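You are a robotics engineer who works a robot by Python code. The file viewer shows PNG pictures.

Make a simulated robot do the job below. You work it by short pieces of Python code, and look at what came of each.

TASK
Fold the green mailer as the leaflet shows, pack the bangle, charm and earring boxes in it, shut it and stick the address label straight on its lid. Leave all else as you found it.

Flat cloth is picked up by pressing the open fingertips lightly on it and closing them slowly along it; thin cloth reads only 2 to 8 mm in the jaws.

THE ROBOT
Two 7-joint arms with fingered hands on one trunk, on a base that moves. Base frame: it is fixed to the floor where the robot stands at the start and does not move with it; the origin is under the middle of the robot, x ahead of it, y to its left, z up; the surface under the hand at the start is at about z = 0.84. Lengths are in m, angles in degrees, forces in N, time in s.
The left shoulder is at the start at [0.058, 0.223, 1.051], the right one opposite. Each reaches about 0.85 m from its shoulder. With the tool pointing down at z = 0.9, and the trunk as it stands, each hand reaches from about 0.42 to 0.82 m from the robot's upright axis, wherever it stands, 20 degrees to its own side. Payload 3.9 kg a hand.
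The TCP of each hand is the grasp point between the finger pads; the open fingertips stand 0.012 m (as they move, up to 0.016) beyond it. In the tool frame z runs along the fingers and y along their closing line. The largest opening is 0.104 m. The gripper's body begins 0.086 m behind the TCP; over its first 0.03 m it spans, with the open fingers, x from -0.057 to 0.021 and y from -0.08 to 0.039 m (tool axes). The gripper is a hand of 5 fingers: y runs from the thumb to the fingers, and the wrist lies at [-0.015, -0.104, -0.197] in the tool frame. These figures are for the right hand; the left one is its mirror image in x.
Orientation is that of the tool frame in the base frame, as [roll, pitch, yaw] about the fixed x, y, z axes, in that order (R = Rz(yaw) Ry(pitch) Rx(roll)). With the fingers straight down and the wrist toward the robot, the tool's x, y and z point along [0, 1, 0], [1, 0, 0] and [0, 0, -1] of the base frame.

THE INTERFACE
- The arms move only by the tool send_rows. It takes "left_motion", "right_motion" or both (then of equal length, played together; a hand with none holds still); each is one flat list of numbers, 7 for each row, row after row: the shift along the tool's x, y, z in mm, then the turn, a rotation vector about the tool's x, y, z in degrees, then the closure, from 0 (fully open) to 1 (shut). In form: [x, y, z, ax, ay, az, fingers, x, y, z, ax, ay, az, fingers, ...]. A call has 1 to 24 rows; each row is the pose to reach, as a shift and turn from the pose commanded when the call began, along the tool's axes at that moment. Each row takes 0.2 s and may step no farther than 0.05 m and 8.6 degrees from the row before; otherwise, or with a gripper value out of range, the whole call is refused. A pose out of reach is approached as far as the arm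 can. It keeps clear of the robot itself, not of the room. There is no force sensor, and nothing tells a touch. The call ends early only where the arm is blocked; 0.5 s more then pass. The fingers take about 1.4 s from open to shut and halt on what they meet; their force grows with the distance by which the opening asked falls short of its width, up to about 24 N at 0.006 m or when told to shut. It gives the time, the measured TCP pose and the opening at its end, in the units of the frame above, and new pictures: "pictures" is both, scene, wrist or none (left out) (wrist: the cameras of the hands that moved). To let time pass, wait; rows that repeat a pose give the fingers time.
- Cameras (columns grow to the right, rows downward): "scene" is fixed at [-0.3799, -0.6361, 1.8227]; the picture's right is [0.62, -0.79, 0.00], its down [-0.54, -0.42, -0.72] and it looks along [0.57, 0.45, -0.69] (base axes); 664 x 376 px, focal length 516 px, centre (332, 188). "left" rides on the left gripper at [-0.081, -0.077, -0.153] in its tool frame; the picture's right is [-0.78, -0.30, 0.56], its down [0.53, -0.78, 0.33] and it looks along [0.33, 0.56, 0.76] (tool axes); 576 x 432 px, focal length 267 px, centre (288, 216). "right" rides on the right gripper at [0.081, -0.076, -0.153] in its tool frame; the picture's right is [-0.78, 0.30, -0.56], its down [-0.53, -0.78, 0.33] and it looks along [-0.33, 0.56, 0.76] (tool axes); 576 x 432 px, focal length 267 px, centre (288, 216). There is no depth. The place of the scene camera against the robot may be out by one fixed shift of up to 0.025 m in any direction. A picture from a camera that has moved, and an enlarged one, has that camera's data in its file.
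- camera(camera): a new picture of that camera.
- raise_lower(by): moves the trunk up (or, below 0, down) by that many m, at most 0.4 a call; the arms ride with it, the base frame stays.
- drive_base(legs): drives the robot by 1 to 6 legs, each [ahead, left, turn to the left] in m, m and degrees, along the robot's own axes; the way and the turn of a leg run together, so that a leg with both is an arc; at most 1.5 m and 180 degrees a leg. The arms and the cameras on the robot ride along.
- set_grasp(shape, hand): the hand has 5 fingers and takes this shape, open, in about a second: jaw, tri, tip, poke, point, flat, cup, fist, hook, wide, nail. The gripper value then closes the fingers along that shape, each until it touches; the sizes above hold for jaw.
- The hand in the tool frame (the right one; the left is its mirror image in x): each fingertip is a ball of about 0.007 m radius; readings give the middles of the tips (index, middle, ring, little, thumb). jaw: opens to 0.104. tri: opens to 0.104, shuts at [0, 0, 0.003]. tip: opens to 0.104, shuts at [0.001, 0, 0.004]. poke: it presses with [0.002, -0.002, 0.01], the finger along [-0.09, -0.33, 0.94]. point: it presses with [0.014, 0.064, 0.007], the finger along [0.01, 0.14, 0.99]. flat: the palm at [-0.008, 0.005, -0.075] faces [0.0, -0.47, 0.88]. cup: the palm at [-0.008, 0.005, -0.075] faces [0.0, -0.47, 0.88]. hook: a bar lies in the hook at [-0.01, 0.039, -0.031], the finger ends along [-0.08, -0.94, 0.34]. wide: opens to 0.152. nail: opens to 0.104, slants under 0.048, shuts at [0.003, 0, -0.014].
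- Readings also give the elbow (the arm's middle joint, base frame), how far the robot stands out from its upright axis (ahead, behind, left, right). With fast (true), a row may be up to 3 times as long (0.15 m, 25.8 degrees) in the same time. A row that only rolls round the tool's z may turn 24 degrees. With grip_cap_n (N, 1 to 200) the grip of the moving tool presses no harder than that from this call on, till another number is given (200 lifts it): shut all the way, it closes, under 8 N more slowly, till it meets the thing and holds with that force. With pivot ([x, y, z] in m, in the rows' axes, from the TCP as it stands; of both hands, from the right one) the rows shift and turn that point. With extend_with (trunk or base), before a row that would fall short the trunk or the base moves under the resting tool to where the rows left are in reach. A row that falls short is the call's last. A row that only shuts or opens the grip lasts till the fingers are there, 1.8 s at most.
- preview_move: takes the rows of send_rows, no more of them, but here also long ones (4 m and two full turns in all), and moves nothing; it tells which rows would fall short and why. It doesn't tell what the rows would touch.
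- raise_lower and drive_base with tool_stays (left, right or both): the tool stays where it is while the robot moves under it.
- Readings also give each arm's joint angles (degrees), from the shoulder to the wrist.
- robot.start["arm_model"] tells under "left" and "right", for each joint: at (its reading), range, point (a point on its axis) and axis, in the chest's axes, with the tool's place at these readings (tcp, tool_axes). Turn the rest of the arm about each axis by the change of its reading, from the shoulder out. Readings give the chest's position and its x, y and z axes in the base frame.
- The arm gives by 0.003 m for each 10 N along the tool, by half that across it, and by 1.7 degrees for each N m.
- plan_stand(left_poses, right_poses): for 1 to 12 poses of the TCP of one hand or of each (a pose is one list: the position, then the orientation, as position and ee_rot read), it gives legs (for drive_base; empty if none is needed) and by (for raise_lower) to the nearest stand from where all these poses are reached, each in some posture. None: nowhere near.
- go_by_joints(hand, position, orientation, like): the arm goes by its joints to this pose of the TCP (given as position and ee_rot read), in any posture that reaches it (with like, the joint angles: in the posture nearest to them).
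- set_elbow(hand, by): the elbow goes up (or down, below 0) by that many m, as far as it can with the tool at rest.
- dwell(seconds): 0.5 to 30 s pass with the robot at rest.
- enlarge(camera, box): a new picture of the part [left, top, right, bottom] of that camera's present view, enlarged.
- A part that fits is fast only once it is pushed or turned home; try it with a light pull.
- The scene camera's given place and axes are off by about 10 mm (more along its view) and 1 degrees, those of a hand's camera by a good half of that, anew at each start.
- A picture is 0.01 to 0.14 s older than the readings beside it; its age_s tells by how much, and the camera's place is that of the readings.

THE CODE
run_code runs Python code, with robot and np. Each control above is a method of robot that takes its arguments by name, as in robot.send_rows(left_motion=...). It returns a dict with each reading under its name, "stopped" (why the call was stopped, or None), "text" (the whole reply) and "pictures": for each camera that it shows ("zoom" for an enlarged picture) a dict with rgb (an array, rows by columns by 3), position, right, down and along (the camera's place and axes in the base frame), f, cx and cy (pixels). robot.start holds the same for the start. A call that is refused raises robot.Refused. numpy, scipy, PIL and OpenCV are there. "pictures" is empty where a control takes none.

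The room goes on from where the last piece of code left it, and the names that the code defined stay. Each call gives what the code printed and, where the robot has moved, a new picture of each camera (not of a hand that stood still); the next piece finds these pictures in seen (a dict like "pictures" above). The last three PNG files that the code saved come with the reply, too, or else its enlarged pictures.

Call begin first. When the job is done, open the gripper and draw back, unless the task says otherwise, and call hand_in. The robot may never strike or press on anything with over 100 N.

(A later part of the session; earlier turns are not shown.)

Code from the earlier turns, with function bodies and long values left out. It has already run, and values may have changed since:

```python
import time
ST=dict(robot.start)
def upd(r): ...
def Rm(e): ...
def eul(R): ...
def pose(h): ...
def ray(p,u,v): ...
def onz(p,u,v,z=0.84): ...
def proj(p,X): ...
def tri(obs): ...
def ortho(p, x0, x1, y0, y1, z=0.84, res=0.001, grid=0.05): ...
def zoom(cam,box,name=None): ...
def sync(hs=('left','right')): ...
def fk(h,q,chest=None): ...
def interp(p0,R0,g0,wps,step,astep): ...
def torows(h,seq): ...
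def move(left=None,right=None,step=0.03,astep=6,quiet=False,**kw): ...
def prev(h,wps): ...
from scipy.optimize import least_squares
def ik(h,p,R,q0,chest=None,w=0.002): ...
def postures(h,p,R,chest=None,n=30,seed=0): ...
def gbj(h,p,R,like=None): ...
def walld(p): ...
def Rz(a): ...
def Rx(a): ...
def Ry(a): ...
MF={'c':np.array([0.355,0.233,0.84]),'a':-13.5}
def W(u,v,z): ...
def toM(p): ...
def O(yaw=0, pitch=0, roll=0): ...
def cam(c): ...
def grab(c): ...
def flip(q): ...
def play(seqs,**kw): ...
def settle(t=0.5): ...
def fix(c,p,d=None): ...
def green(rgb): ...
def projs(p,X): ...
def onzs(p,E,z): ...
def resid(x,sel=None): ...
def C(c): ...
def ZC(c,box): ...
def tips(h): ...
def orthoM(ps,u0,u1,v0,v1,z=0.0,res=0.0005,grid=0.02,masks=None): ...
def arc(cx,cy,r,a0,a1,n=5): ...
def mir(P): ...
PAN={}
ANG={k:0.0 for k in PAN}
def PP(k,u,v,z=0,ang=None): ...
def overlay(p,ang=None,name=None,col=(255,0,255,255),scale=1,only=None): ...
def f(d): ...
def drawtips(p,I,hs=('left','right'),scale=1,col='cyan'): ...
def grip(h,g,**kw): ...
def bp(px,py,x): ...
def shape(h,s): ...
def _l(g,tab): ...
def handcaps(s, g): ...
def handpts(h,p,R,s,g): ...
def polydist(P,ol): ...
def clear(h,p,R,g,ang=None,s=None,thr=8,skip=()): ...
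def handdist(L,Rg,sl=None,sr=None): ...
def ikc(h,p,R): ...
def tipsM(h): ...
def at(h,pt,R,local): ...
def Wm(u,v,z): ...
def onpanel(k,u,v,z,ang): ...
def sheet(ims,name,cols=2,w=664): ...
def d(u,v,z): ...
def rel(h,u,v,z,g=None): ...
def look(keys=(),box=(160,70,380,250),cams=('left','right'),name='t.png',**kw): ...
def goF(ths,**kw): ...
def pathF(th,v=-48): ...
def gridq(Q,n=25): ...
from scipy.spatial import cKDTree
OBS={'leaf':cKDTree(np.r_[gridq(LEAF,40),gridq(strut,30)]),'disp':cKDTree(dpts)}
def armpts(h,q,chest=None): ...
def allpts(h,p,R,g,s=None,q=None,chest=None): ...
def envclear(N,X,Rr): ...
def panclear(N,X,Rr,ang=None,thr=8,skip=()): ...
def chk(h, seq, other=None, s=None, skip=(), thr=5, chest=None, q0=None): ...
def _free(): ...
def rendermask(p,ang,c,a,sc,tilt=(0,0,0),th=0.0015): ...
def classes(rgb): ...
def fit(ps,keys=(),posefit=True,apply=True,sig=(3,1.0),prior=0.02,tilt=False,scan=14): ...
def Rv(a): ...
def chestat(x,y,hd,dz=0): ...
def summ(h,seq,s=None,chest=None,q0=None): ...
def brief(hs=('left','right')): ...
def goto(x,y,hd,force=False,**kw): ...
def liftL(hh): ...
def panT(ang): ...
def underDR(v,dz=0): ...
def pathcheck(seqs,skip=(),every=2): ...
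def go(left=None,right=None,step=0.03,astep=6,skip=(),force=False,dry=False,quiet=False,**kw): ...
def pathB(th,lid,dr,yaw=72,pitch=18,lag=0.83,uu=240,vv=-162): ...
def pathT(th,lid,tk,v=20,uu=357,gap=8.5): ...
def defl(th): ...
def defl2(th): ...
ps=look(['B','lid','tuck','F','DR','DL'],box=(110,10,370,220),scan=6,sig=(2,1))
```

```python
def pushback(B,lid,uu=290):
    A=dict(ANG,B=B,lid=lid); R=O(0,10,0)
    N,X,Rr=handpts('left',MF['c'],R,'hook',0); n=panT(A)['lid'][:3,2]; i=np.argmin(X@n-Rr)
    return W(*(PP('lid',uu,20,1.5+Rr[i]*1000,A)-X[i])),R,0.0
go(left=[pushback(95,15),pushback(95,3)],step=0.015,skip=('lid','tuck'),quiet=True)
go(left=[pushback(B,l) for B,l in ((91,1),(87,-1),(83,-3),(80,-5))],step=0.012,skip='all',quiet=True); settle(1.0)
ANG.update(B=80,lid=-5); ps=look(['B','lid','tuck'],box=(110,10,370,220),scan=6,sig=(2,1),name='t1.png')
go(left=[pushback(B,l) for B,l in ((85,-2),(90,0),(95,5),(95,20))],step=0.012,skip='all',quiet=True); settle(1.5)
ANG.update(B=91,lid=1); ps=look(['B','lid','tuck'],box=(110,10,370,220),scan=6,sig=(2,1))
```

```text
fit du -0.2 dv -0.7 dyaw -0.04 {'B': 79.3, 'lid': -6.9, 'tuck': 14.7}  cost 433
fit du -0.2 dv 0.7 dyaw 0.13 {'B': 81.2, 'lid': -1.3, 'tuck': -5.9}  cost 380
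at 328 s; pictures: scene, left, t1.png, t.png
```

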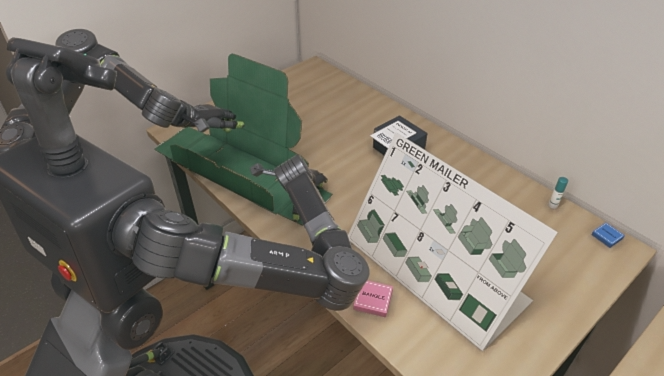

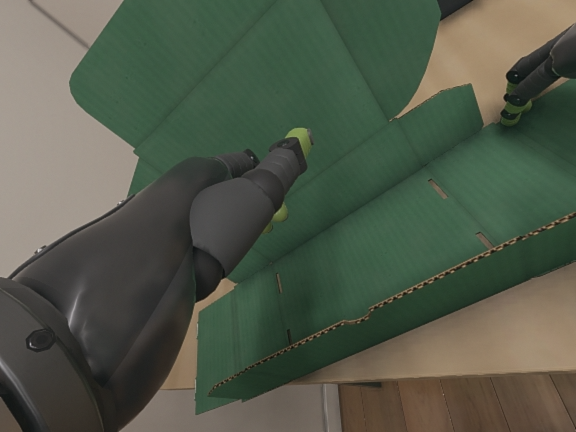

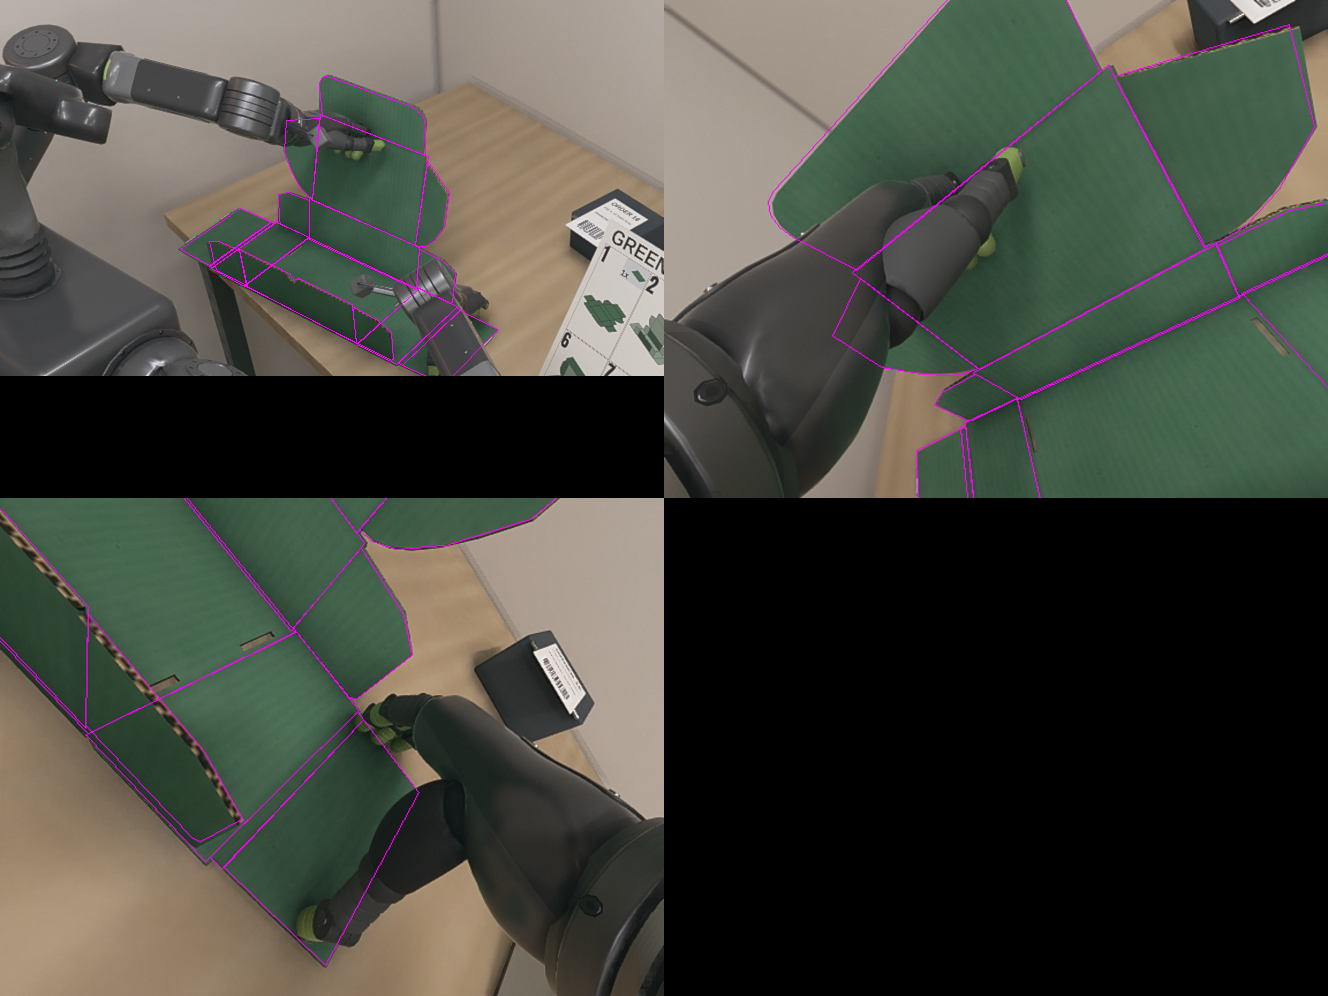

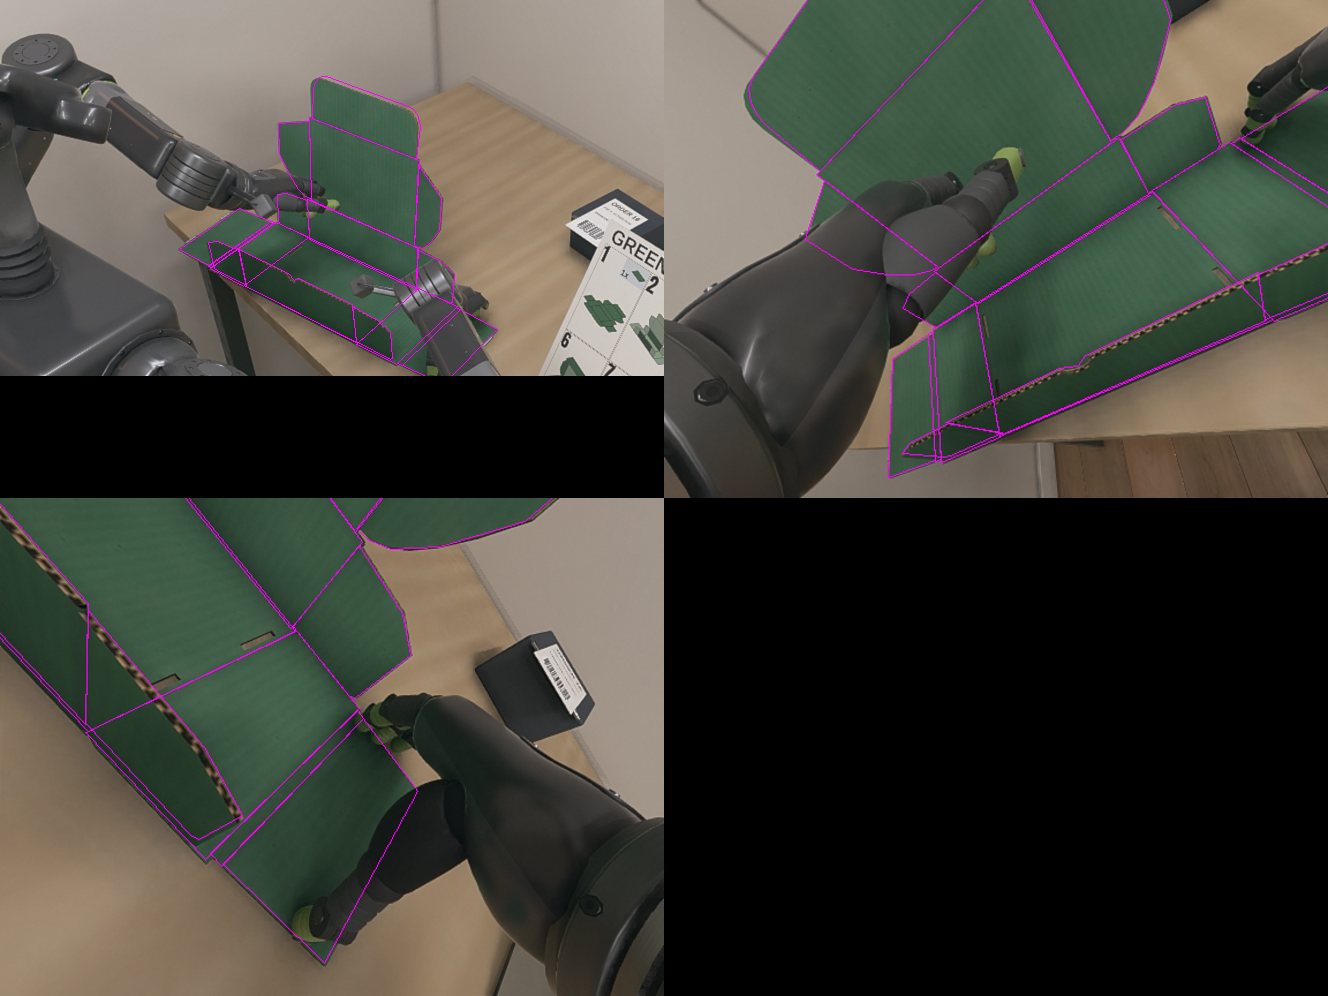

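```python
go(right=[rel('right',0,0,15),rel('right',0,0,120)],step=0.012,skip='all',quiet=True)
go(left=(Wm(-50,60,190),O(-10,0,0),0),quiet=True); settle()
ps=look(['B','lid','tuck','F','DR','DL'],box=(110,10,370,230),scan=4,sig=(2,1))
def pandist(Xm,Rr,T,keys):
    o=[]
    for k in keys:
        L=(Xm-T[k][:3,3])@T[k][:3,:3]; o.append(np.hypot(polydist(L[:,:2],PAN[k][3]),L[:,2])-Rr-0.0015)
    return np.array(o)
def optpath(h,s,g,local,targets,o0,contact=(),marg=0.006,wn=0.02,ws=0.15,other=None,keys=None,nom=None,cparts=('ix2',)):
    # targets: list of (point mm in M, ang); finds yaw,pitch,roll per point
    N,X0,Rr=handpts(h,MF['c'],Rz(MF['a']),s,g); l=np.array(local,float)/1000*([-1,1,1] if h=='right' else 1)
    Ts=[panT(a) for _,a in targets]; n=len(targets); keys=keys or list(PAN)
    if other is not None: OT=cKDTree((other[1]-MF['c'])@Rz(MF['a'])); 
    M=np.array([[marg if not(k in contact and nm in cparts) else -0.003 for nm in N] for k in keys])
    Mc=np.array([[0.002 if (k in contact and nm not in cparts) else 1 for nm in N] for k in keys]); M=np.minimum(M,Mc)
    def pen(i,o):
        R=Rz(-MF['a'])@O(*o); Xm=(X0-l)@R.T+np.array(targets[i][0])/1000
        v=np.maximum(0,M-pandist(Xm,Rr,Ts[i],keys)).max(1)
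        e=[np.maximum(0,0.002-(Xm[:,2]-Rr)).max()]
        Xw=Xm@Rz(MF['a']).T+MF['c']
        for k,t in OBS.items(): e.append(max(0,0.03-(t.query(Xw)[0]-Rr).min()))
        if other is not None:
            dd,j=OT.query(Xm,k=12); e.append(max(0,0.02-(dd-Rr[:,None]-other[2][j]).min()))
        return np.r_[v,e]*1000
    nom=np.array(nom if nom is not None else o0,float)*np.ones((n,3)); x0=(np.array(o0,float)*np.ones((n,3)))
    def f(x):
        x=x.reshape(n,3); return np.r_[np.concatenate([pen(i,x[i]) for i in range(n)]),wn*(x-nom).ravel(),ws*np.diff(x,axis=0).ravel()]
    m=len(pen(0,x0[0])); sp=np.zeros((m*n+3*n+3*(n-1),3*n))
    for i in range(n): sp[m*i:m*i+m,3*i:3*i+3]=1
    sp[m*n:m*n+3*n]=np.eye(3*n); sp[m*n+3*n:]=np.eye(3*n)[:-3]+np.eye(3*n)[3:]
    r=least_squares(f,x0.ravel(),jac_sparsity=sp,diff_step=None,x_scale=10,max_nfev=40); x=r.x.reshape(n,3)
    print('opt',np.round(x).astype(int).tolist(),'worst',np.round([pen(i,x[i]).max() for i in range(n)],1))
    return x
def earpt(k,a,r=56,z=50,A0=None,gap=8.5):
    A=dict(A0 or ANG); A[k]=a; sg=1 if k[2]=='L' else -1; su=1 if k[1]=='B' else -1
    return onpanel(k,su*(77+z),sg*(117.5+r),-gap,A),A
EA=[-8,10,30,50,70,90,110,128]
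t0=time.time()
for k,o0 in (('eBR',(20,-15,20)),('eFR',(20,-15,0))):
    A0=dict(ANG,B=88); 
    if k=='eFR': A0['eBR']=90
    x=optpath('right','point',0,(-14,63,0),[earpt(k,a,A0=A0) for a in EA],o0,contact=(k,),cparts=('ix2','ix1'),nom=(25,-5,5))
print(time.time()-t0)
```

```text
fit du -0.9 dv 0.7 dyaw 0.05 {'B': 80.8, 'lid': 2.5, 'tuck': -19.5, 'F': 91.4, 'DR': 16.7, 'DL': -7.5}  cost 239
opt [[25, -5, 5], [25, -5, 5], [25, -5, 5], [25, -5, 5], [25, -5, 5], [25, -5, 5], [25, -5, 5], [25, -5, 5]] worst [0. 0. 0. 0. 0. 0. 0. 0.]
opt [[27, -12, 6], [27, -12, 6], [27, -13, 6], [27, -13, 6], [27, -14, 6], [27, -14, 6], [27, -15, 6], [28, -16, 6]] worst [0. 0. 0. 0. 0. 0. 0. 0.]
13.209049463272095
at 333 s; pictures: scene, right, left, t.png
```

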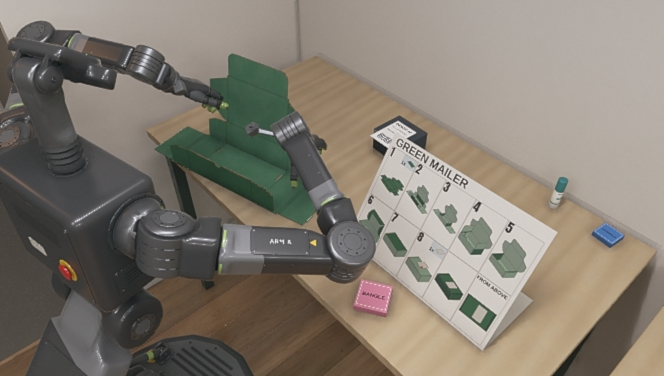

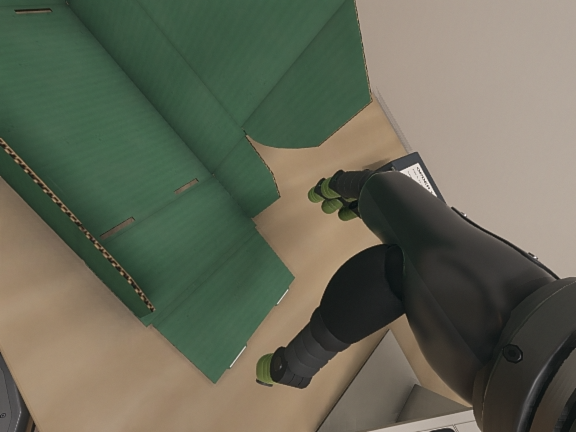

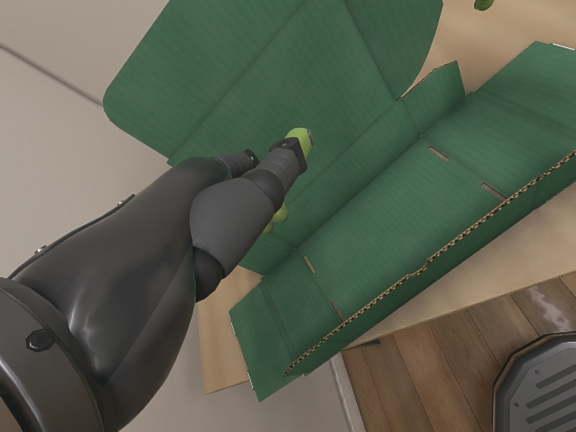

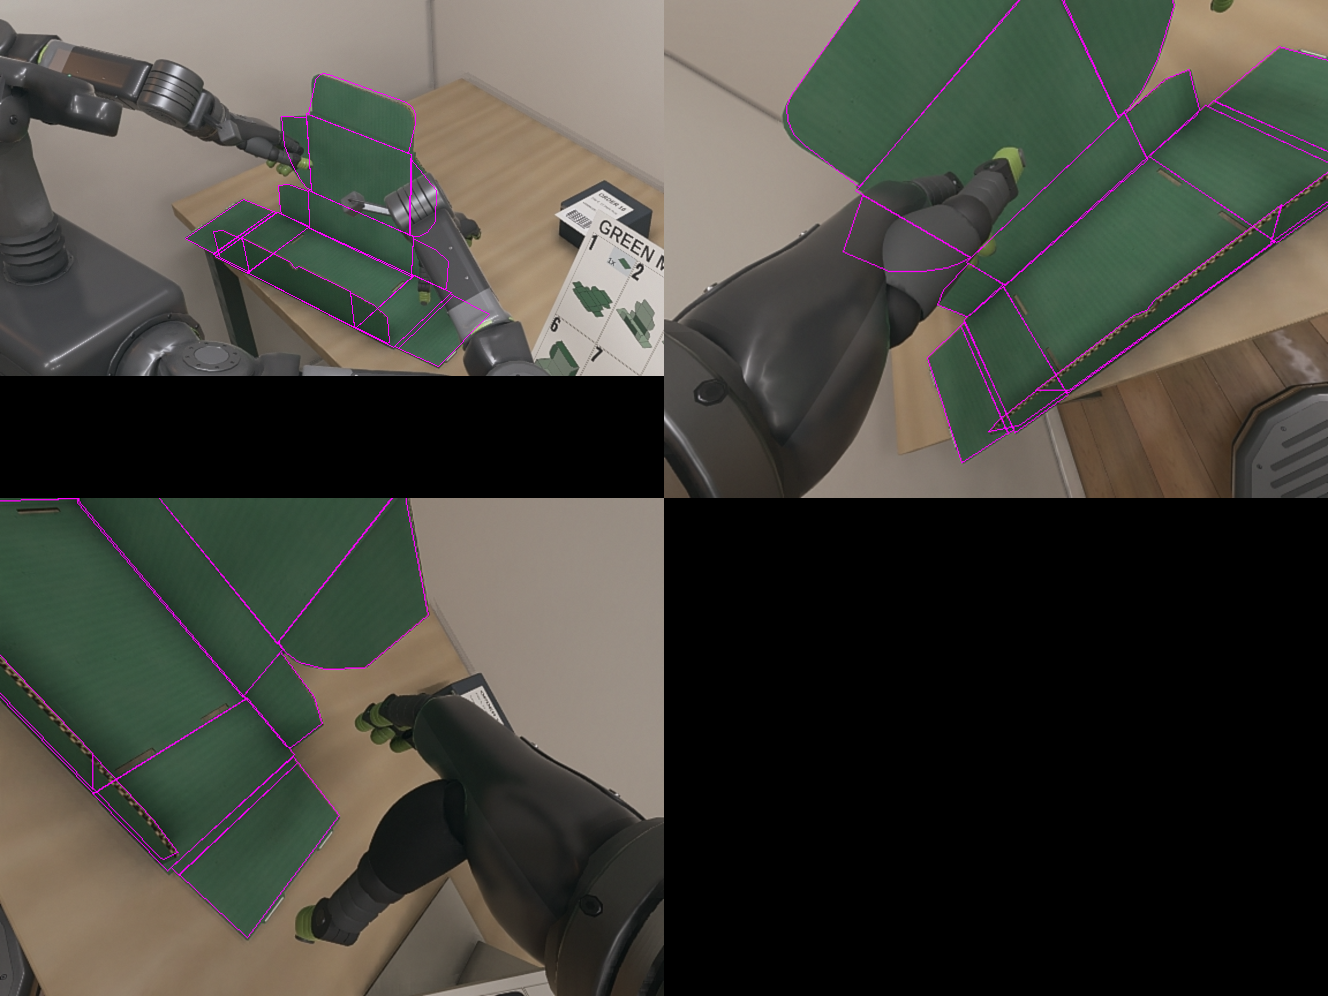

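```python
ANG.update(tuck=0,DL=0,DR=20); fit(ps,['B','lid','DR'],scan=4,sig=(2,1))
RL=O(-50,0,0); PINB=(at('left',(-60,105,3.0),RL,(0,-83,-15)),RL,0.0,'wide')
chk('left',[('pin',PINB[0],RL,0,dict(ANG,B=92))],s='wide',skip=('base',),thr=12)
def earway(h,k,angs,o,r=56,z=50,A0=None):
    out=[]
    for a in angs:
        pt,A=earpt(k,a,r,z,A0); oo=o(a) if callable(o) else o; R=O(*oo); out.append((at(h,pt,R,(-14,63,0)),R,0.0,A))
    return out
A0=dict(ANG,B=86)
chk('right',[(a,*w) for a,w in zip(EA,earway('right','eBR',EA,(32,-8,10),A0=A0))],s='point',other=PINB,thr=10)
A0=dict(ANG,B=88,eBR=90)
chk('right',[(a,*w) for a,w in zip(EA,earway('right','eFR',EA,(35,-15,10),A0=A0))],s='point',other=PINB,thr=10)
```

```text
fit du 0.1 dv -0.7 dyaw -0.10 {'B': 79.5, 'lid': 2.6, 'DR': 21.1}  cost 255
pin [-7, 41, -12] {'F': ('th2', 7, 'in'), 'B': ('f41', -9, 'in'), 'eFL': ('th2', 12, 'in'), 'SL': ('th2', 7, 'in')} {'table': (-5, 'f22')} other (197, 'ix0', 'ix2') q [90, 47, -107, 108, 67, -37, 24] 
-8 [51, -217, 55] {'eBR': ('ix1', -1, 'out')} {} other (148, 'ix2', 'ix2') q [69, 40, -60, 91, 73, -73, 14] 
10 [33, -219, 56] {'eBR': ('ix1', -1, 'out')} {} other (146, 'ix2', 'ix2') q [68, 42, -60, 96, 73, -73, 17] 
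30 [14, -215, 58] {'eBR': ('ix2', 0, 'out')} {} other (139, 'ix2', 'ix2') q [67, 44, -60, 101, 73, -73, 20] 
50 [-3, -205, 59] {'eBR': ('ix2', 0, 'out')} {} other (129, 'ix2', 'ix1') q [66, 45, -60, 105, 71, -74, 24] 
70 [-15, -190, 60] {'eBR': ('ix2', 0, 'out')} {} other (114, 'ix2', 'ix1') q [66, 44, -60, 108, 70, -75, 27] 
90 [-21, -171, 60] {'eBR': ('ix2', 0, 'out')} {} other (97, 'ix2', 'ix1') q [66, 42, -61, 109, 68, -75, 31] 
110 [-21, -151, 60] {'eBR': ('ix2', 0, 'out')} {} other (78, 'ix2', 'ix1') q [67, 39, -62, 108, 66, -76, 33] 
128 [-15, -135, 60] {'eBR': ('ix2', 0, 'out'), 'DR': ('palm', 3, 'in')} {} other (62, 'ix2', 'ix0') q [68, 36, -63, 106, 65, -76, 34] 
-8 [-134, -218, 64] {'eFR': ('ix1', -4, 'out')} {} other (184, 'ix2', 'ix0') q [66, 56, -62, 129, 76, -79, 36] 
10 [-117, -221, 64] {'eFR': ('ix1', -3, 'out')} {} other (175, 'ix2', 'ix0') q [66, 55, -62, 125, 76, -79, 33] 
30 [-98, -217, 63] {'eFR': ('ix1', -3, 'out')} {} other (162, 'ix2', 'ix0') q [67, 53, -63, 121, 76, -79, 31] 
50 [-81, -207, 63] {'eFR': ('ix1', -1, 'out')} {} other (146, 'ix2', 'ix0') q [68, 49, -63, 117, 76, -80, 31] 
70 [-69, -191, 63] {'eFR': ('ix1', 0, 'out')} {} other (127, 'ix2', 'ix0') q [69, 46, -64, 114, 75, -80, 31] 
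90 [-62, -173, 63] {'eFR': ('ix2', 0, 'out')} {} other (107, 'ix2', 'ix0') q [70, 42, -65, 113, 73, -81, 33] 
110 [-63, -153, 63] {'eFR': ('ix2', 0, 'out')} {} other (90, 'ix2', 'ix0') q [70, 39, -66, 112, 72, -81, 35] 
128 [-69, -136, 63] {'F': ('th1', 8, 'in'), 'eFR': ('ix2', 0, 'out')} {} other (79, 'ix2', 'ix0') q [71, 37, -67, 113, 71, -82, 38]
at 333 s; pictures: none, as the robot has not moved
```

```python
RL=O(-60,0,0); PINB=(at('left',(-60,106,3.0),RL,(0,-83,-15)),RL,0.0,'wide')
go(left=(Wm(-70,40,170),O(-35,0,0),0),quiet=True); shape('left','wide'); shape('right','point')
go(left=(PINB[0]+d(0,0,120),RL,0)); go(left=(PINB[0]+d(0,0,22),RL,0),step=0.015,quiet=True); go(left=PINB,step=0.005,skip='all')
A0=dict(ANG,B=81); w=earway('right','eBR',[-12],(32,-8,10),z=48,A0=A0)[0]
go(right=[(w[0]+d(0,-40,50),w[1],0),(w[0]+d(0,-35,0),w[1],0),w],step=0.02,skip=('eBR',))
W_=[earway('right','eBR',[a],(32,-8,10),z=48,A0=dict(ANG,B=np.interp(a,[0,30],[81,88])))[0] for a in range(-5,71,8)]
go(right=W_,step=0.012,skip='all'); settle()
ANG.update(eBR=62,B=87); ps=look(['B','eBR'],box=(170,60,370,240),scan=10,sig=(2,1)); print(ST['right_fingertips'][0])
```

```text
left M [-16.6  33.2 108.1] err [ 1.9 -0.9  0.1] deg 0.4 w 0.1519 elbz 1.16 q [99, 50, -94, 111, 90, -51, 4] {'wall': (68, 'elbow')}
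left M [-14.6  33.5  -8.6] err [ 3.9 -0.6  3.4] deg 0.7 w 0.152 elbz 1.11 q [86, 48, -100, 108, 77, -39, 5] {'wall': (75, 'elbow')}
right M [  58.7 -216.9   50. ] err [ 0.4 -1.4 -0.6] deg 0.3 w 0.0001 elbz 1.04 q [70, 39, -62, 89, 74, -71, 13] {'leaf': (95, 'fore')}
right M [ -17.8 -192.2   54.7] err [-2.4 -0.1 -1.3] deg 0.1 w 0.0958 elbz 1.04 q [66, 44, -62, 108, 70, -73, 28] {}
fit du -0.8 dv 0.8 dyaw -1.06 {'B': 90.0, 'eBR': 66.1}  cost 193
[0.0168, 0.0603, 0.0009]
at 347 s; pictures: scene, right, left, t.png
```

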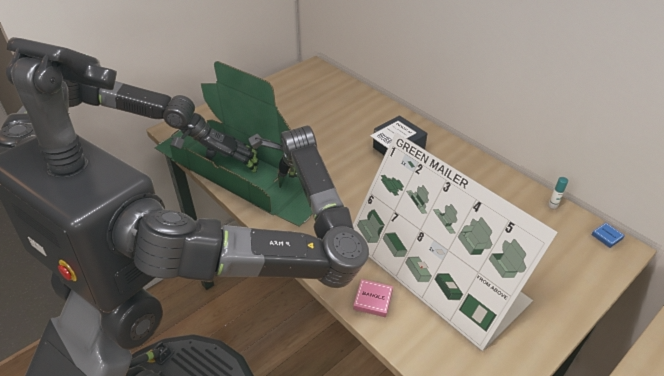

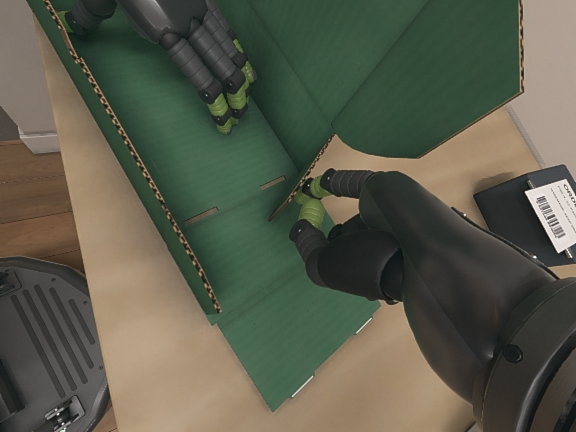

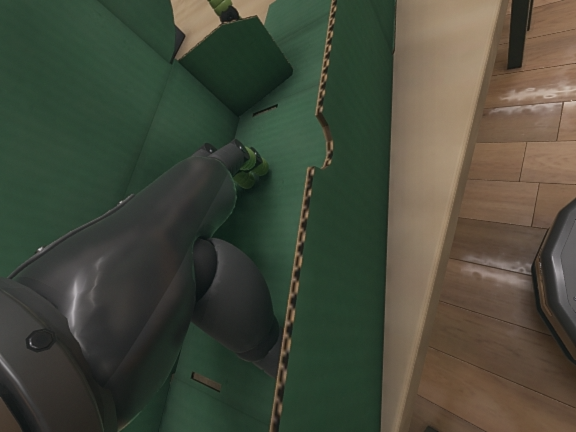

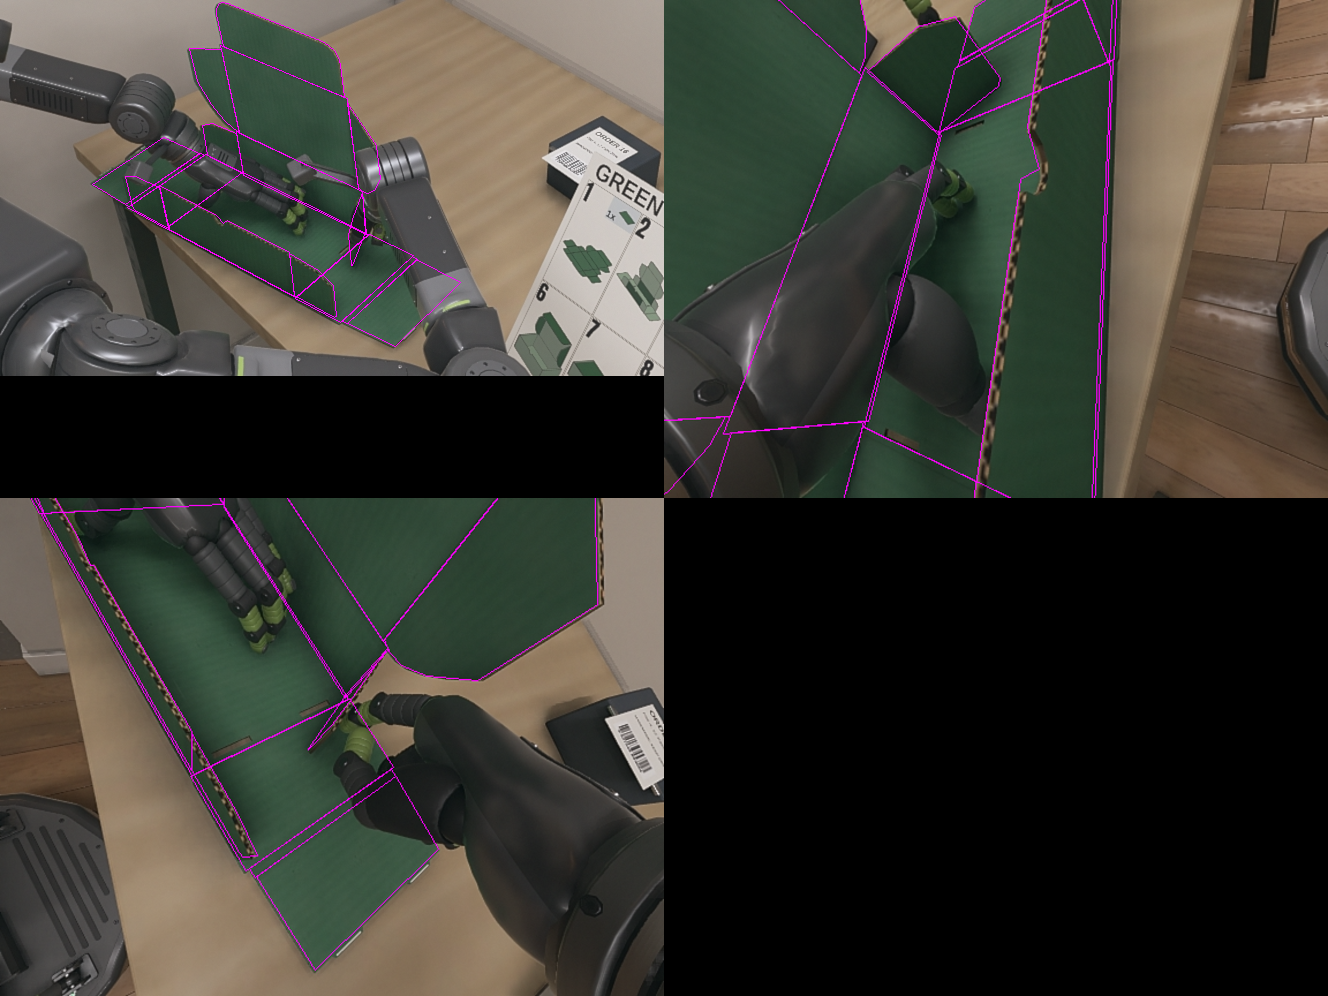

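```python
go(right=earway('right','eBR',list(range(74,121,7))+[122],(32,-8,10),z=48),step=0.012,skip='all',quiet=True); settle(0.7)
ANG.update(eBR=120); ps=look(['B','eBR'],box=(170,60,370,240),scan=8,sig=(2,1),name='t1.png')
go(right=earway('right','eBR',range(115,59,-8),(32,-8,10),z=48),step=0.015,skip='all',quiet=True); settle(0.7)
ANG.update(eBR=90); ps=look(['B','eBR'],box=(170,60,370,240),scan=14,sig=(2,1))
```

```text
fit du -1.1 dv -2.1 dyaw 0.29 {'B': 90.3, 'eBR': 122.8}  cost 307
fit du -0.4 dv 1.9 dyaw 0.10 {'B': 88.2, 'eBR': 84.2}  cost 336
at 352 s; pictures: scene, right, t1.png, t.png
```

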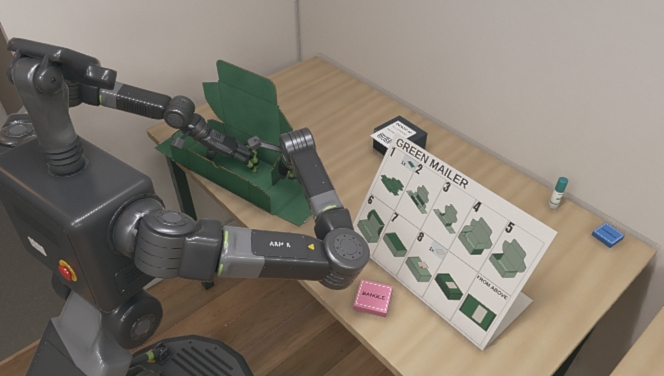

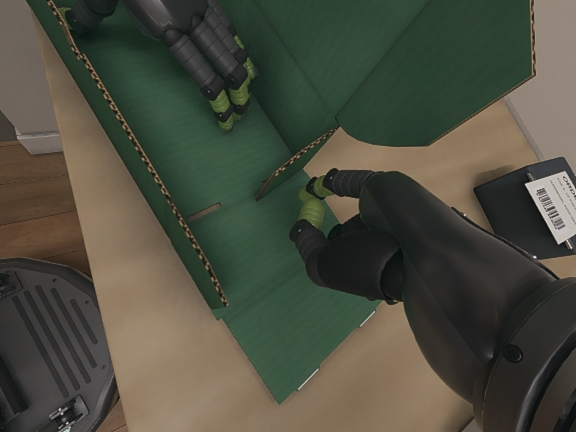

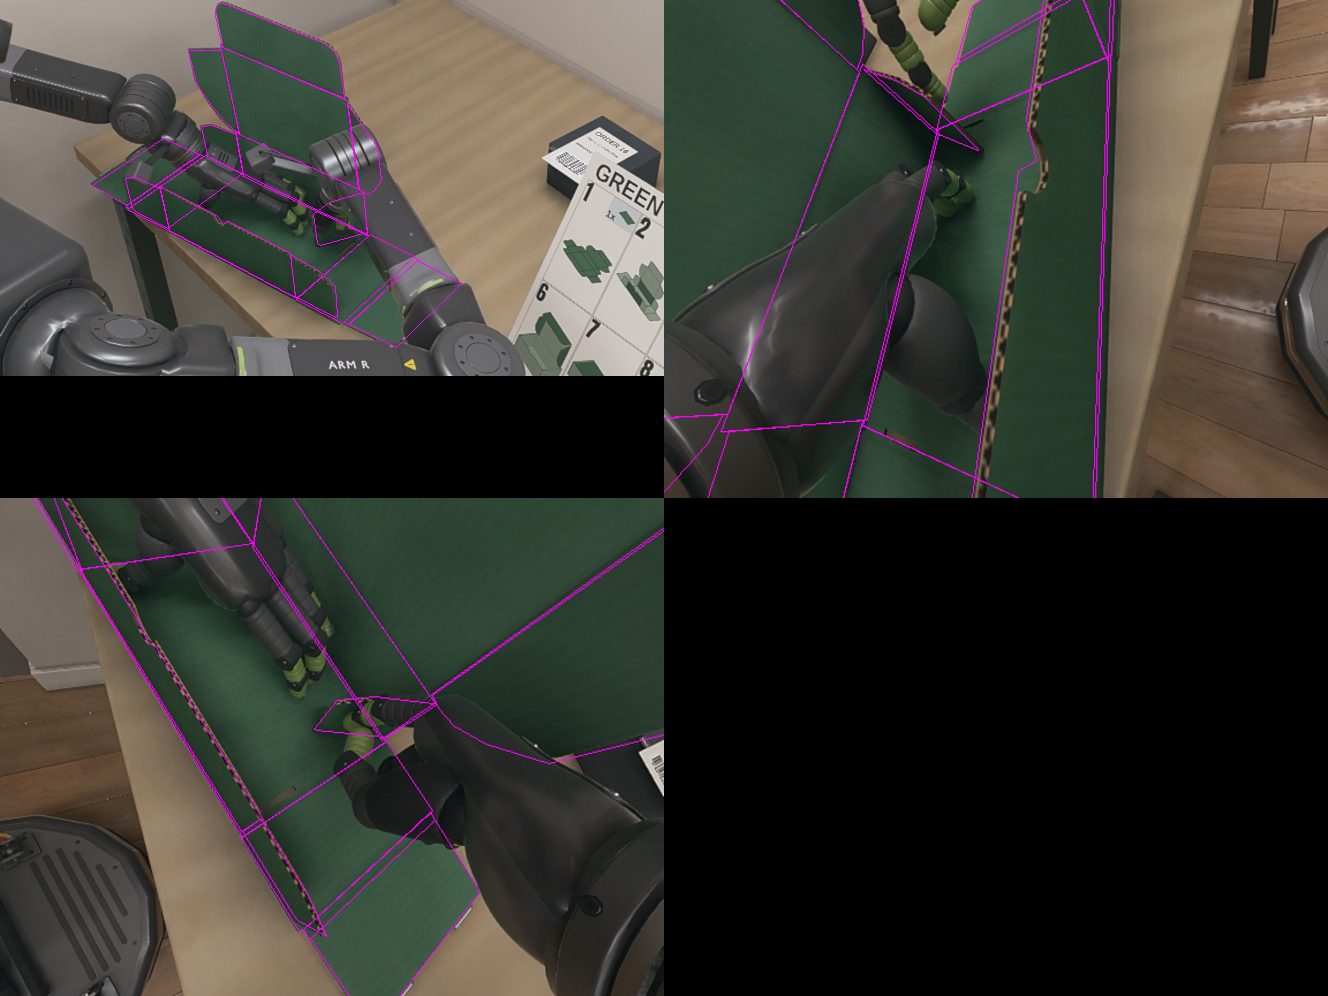

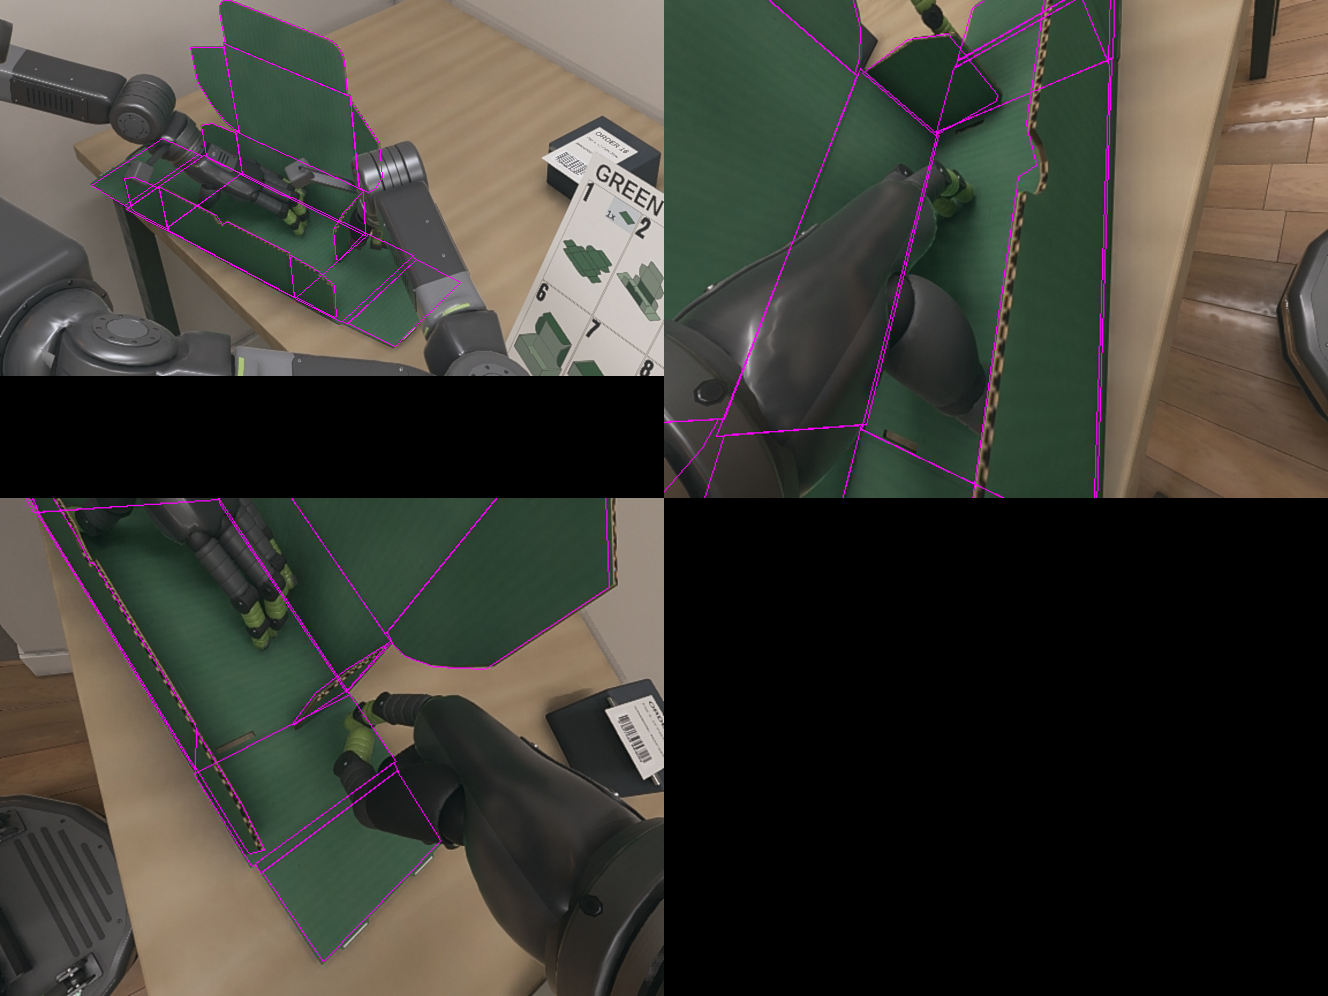

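```python
oB=lambda a:(32,np.interp(a,[80,125],[-8,0]),np.interp(a,[80,125],[10,15]))
ANG['B']=89.5
chk('right',[(a,*w) for a,w in zip((120,131),earway('right','eBR',(120,131),oB,z=48))],thr=10)
go(right=earway('right','eBR',list(range(75,131,7))+[131],oB,z=48),step=0.012,skip='all',quiet=True); settle(0.7)
go(right=earway('right','eBR',range(124,65,-8),oB,z=48),step=0.015,skip='all',quiet=True); ANG['eBR']=91
oF=(35,-15,10)
w=earway('right','eFR',[-14],oF,z=48)[0]
go(right=[rel('right',0,-10,55),(w[0]+d(0,0,55),w[1],0),w],step=0.02,skip=('eFR',))
go(right=earway('right','eFR',range(-6,75,8),oF,z=48),step=0.012,skip='all',quiet=True); settle()
ANG['eFR']=74
ps=look(['B','F','eBR','eFR'],box=(170,60,370,240),scan=10,sig=(2,1))
```

```text
120 [-22, -142, 46] {'eBR': ('ix2', 0, 'out')} {} other (54, 'ix2', 'ix1') q [61, 42, -62, 112, 63, -65, 35] 
131 [-17, -132, 45] {'eBR': ('ix2', 0, 'out'), 'DR': ('palm', 8, 'in')} {} other (47, 'ix2', 'ix1') q [61, 41, -62, 111, 62, -64, 35] 
right M [-141.3 -217.6   61.8] err [-1.3 -1.3 -0.7] deg 0.3 w 0.0 elbz 1.05 q [64, 56, -61, 132, 74, -80, 38] {}
fit du 21.9 dv 11.7 dyaw 8.89 {'B': 87.4, 'F': 66.9, 'eBR': 87.2, 'eFR': 44.3}  cost 326
at 364 s; pictures: scene, right, t.png
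```

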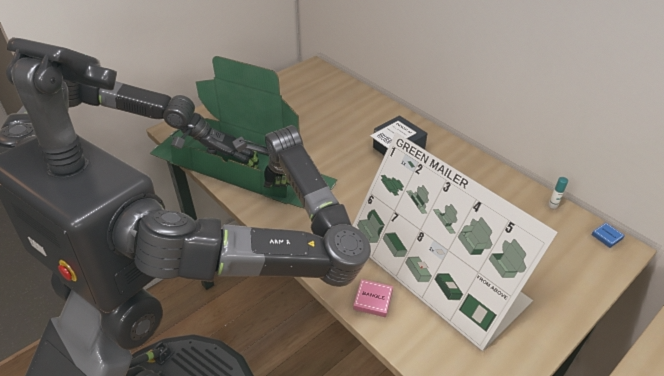

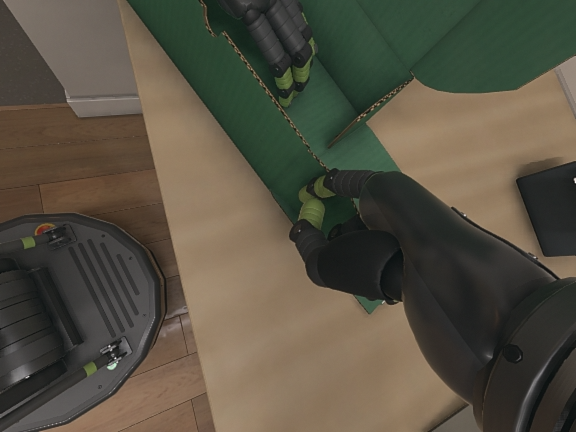

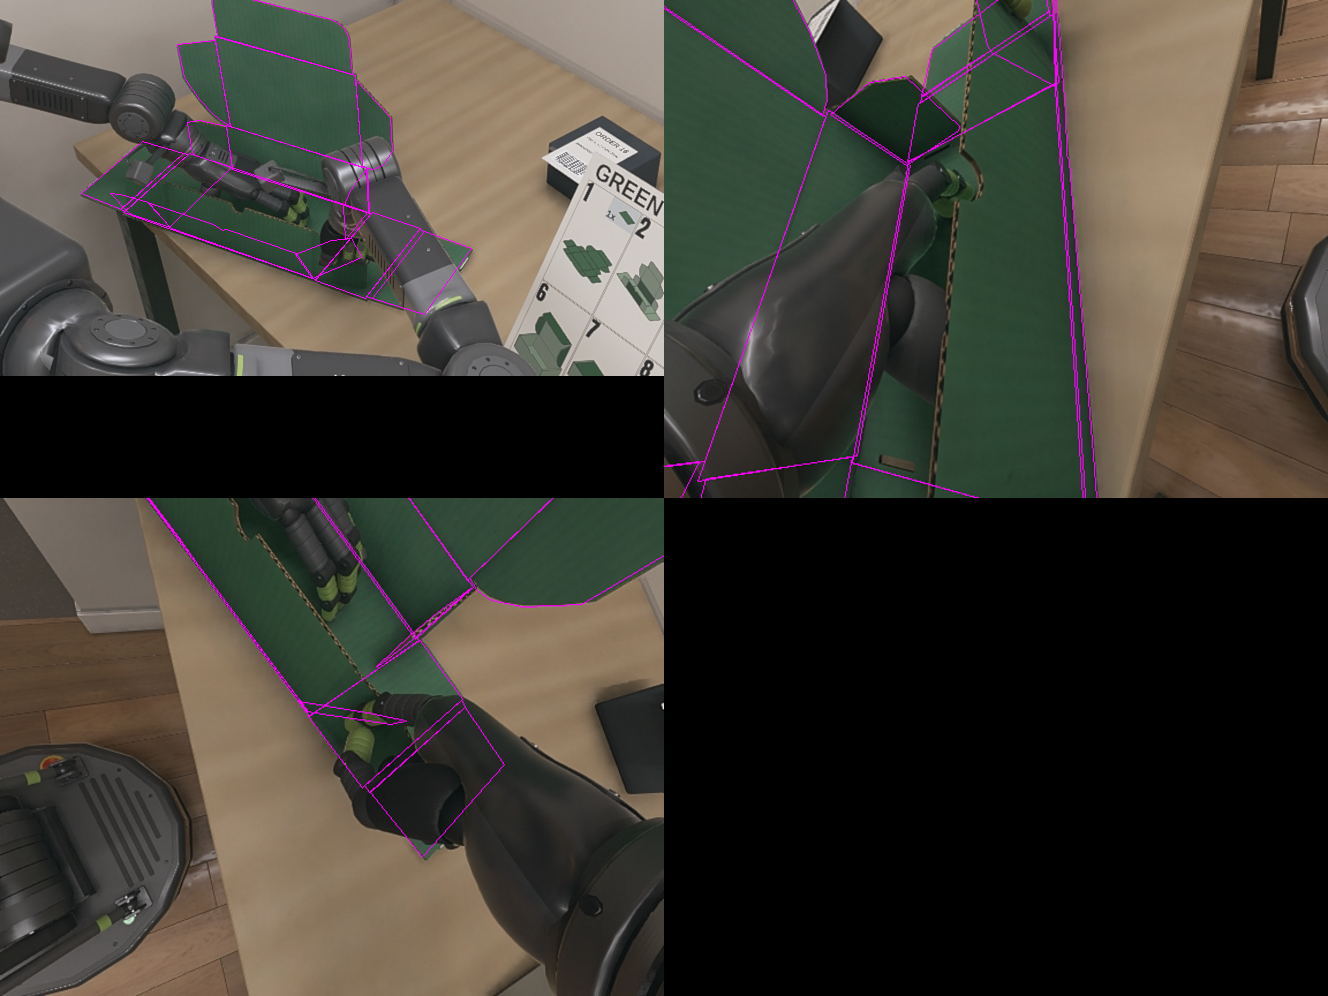

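```python
ANG.update(F=110,eFR=10); fit(ps,['F','eFR','SR'],scan=14,sig=(2,1))
z1=ZC('scene',[245,150,325,215]); z2=ZC('left',[270,0,430,120]); 
sheet([z1['rgb'],overlay(z1),z2['rgb'],overlay(z2)],'t1.png'); print(tipsM('right')[0],ST['right_fingertips'][0]); brief()
go(right=[rel('right',-20,-8,0),rel('right',-60,-20,10)],step=0.01,skip='all'); settle(1.0)
ANG.update(F=95,eFR=5)
ps=look(['B','F','eBR','eFR'],box=(150,60,370,240),scan=10,sig=(2,1))
z1=ZC('right',[200,100,400,250]); z2=ZC('scene',[255,160,325,215]); sheet([z1['rgb'],z2['rgb']],'t2.png')
```

```text
fit du -1.0 dv -1.1 dyaw 0.60 {'F': 99.6, 'eFR': 29.2, 'SR': -0.7}  cost 264
[ -71.4 -144.1   44.2] [0.0135, 0.0628, -0.0006]
left M [-28.6  27.6  -6.8] err [ 4.9 -1.2  5.2] deg 1.5 w 0.1518 elbz 1.11 q [85, 48, -100, 107, 76, -38, 5] {'wall': (74, 'elbow')}
right M [-121.1 -182.5   57.9] err [-1.8 -1.6 -2.8] deg 0.4 w 0.0959 elbz 1.05 q [68, 46, -64, 116, 73, -81, 33] {}
right M [-181.3 -201.9   70.2] err [-2.  -1.  -0.5] deg 0.3 w 0.0 elbz 1.06 q [66, 55, -61, 128, 76, -81, 36] {}
fit du -0.6 dv -1.3 dyaw -0.21 {'B': 87.6, 'F': 92.2, 'eBR': 87.5, 'eFR': 9.7}  cost 315
at 367 s; pictures: scene, right, t1.png, t.png, t2.png
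```

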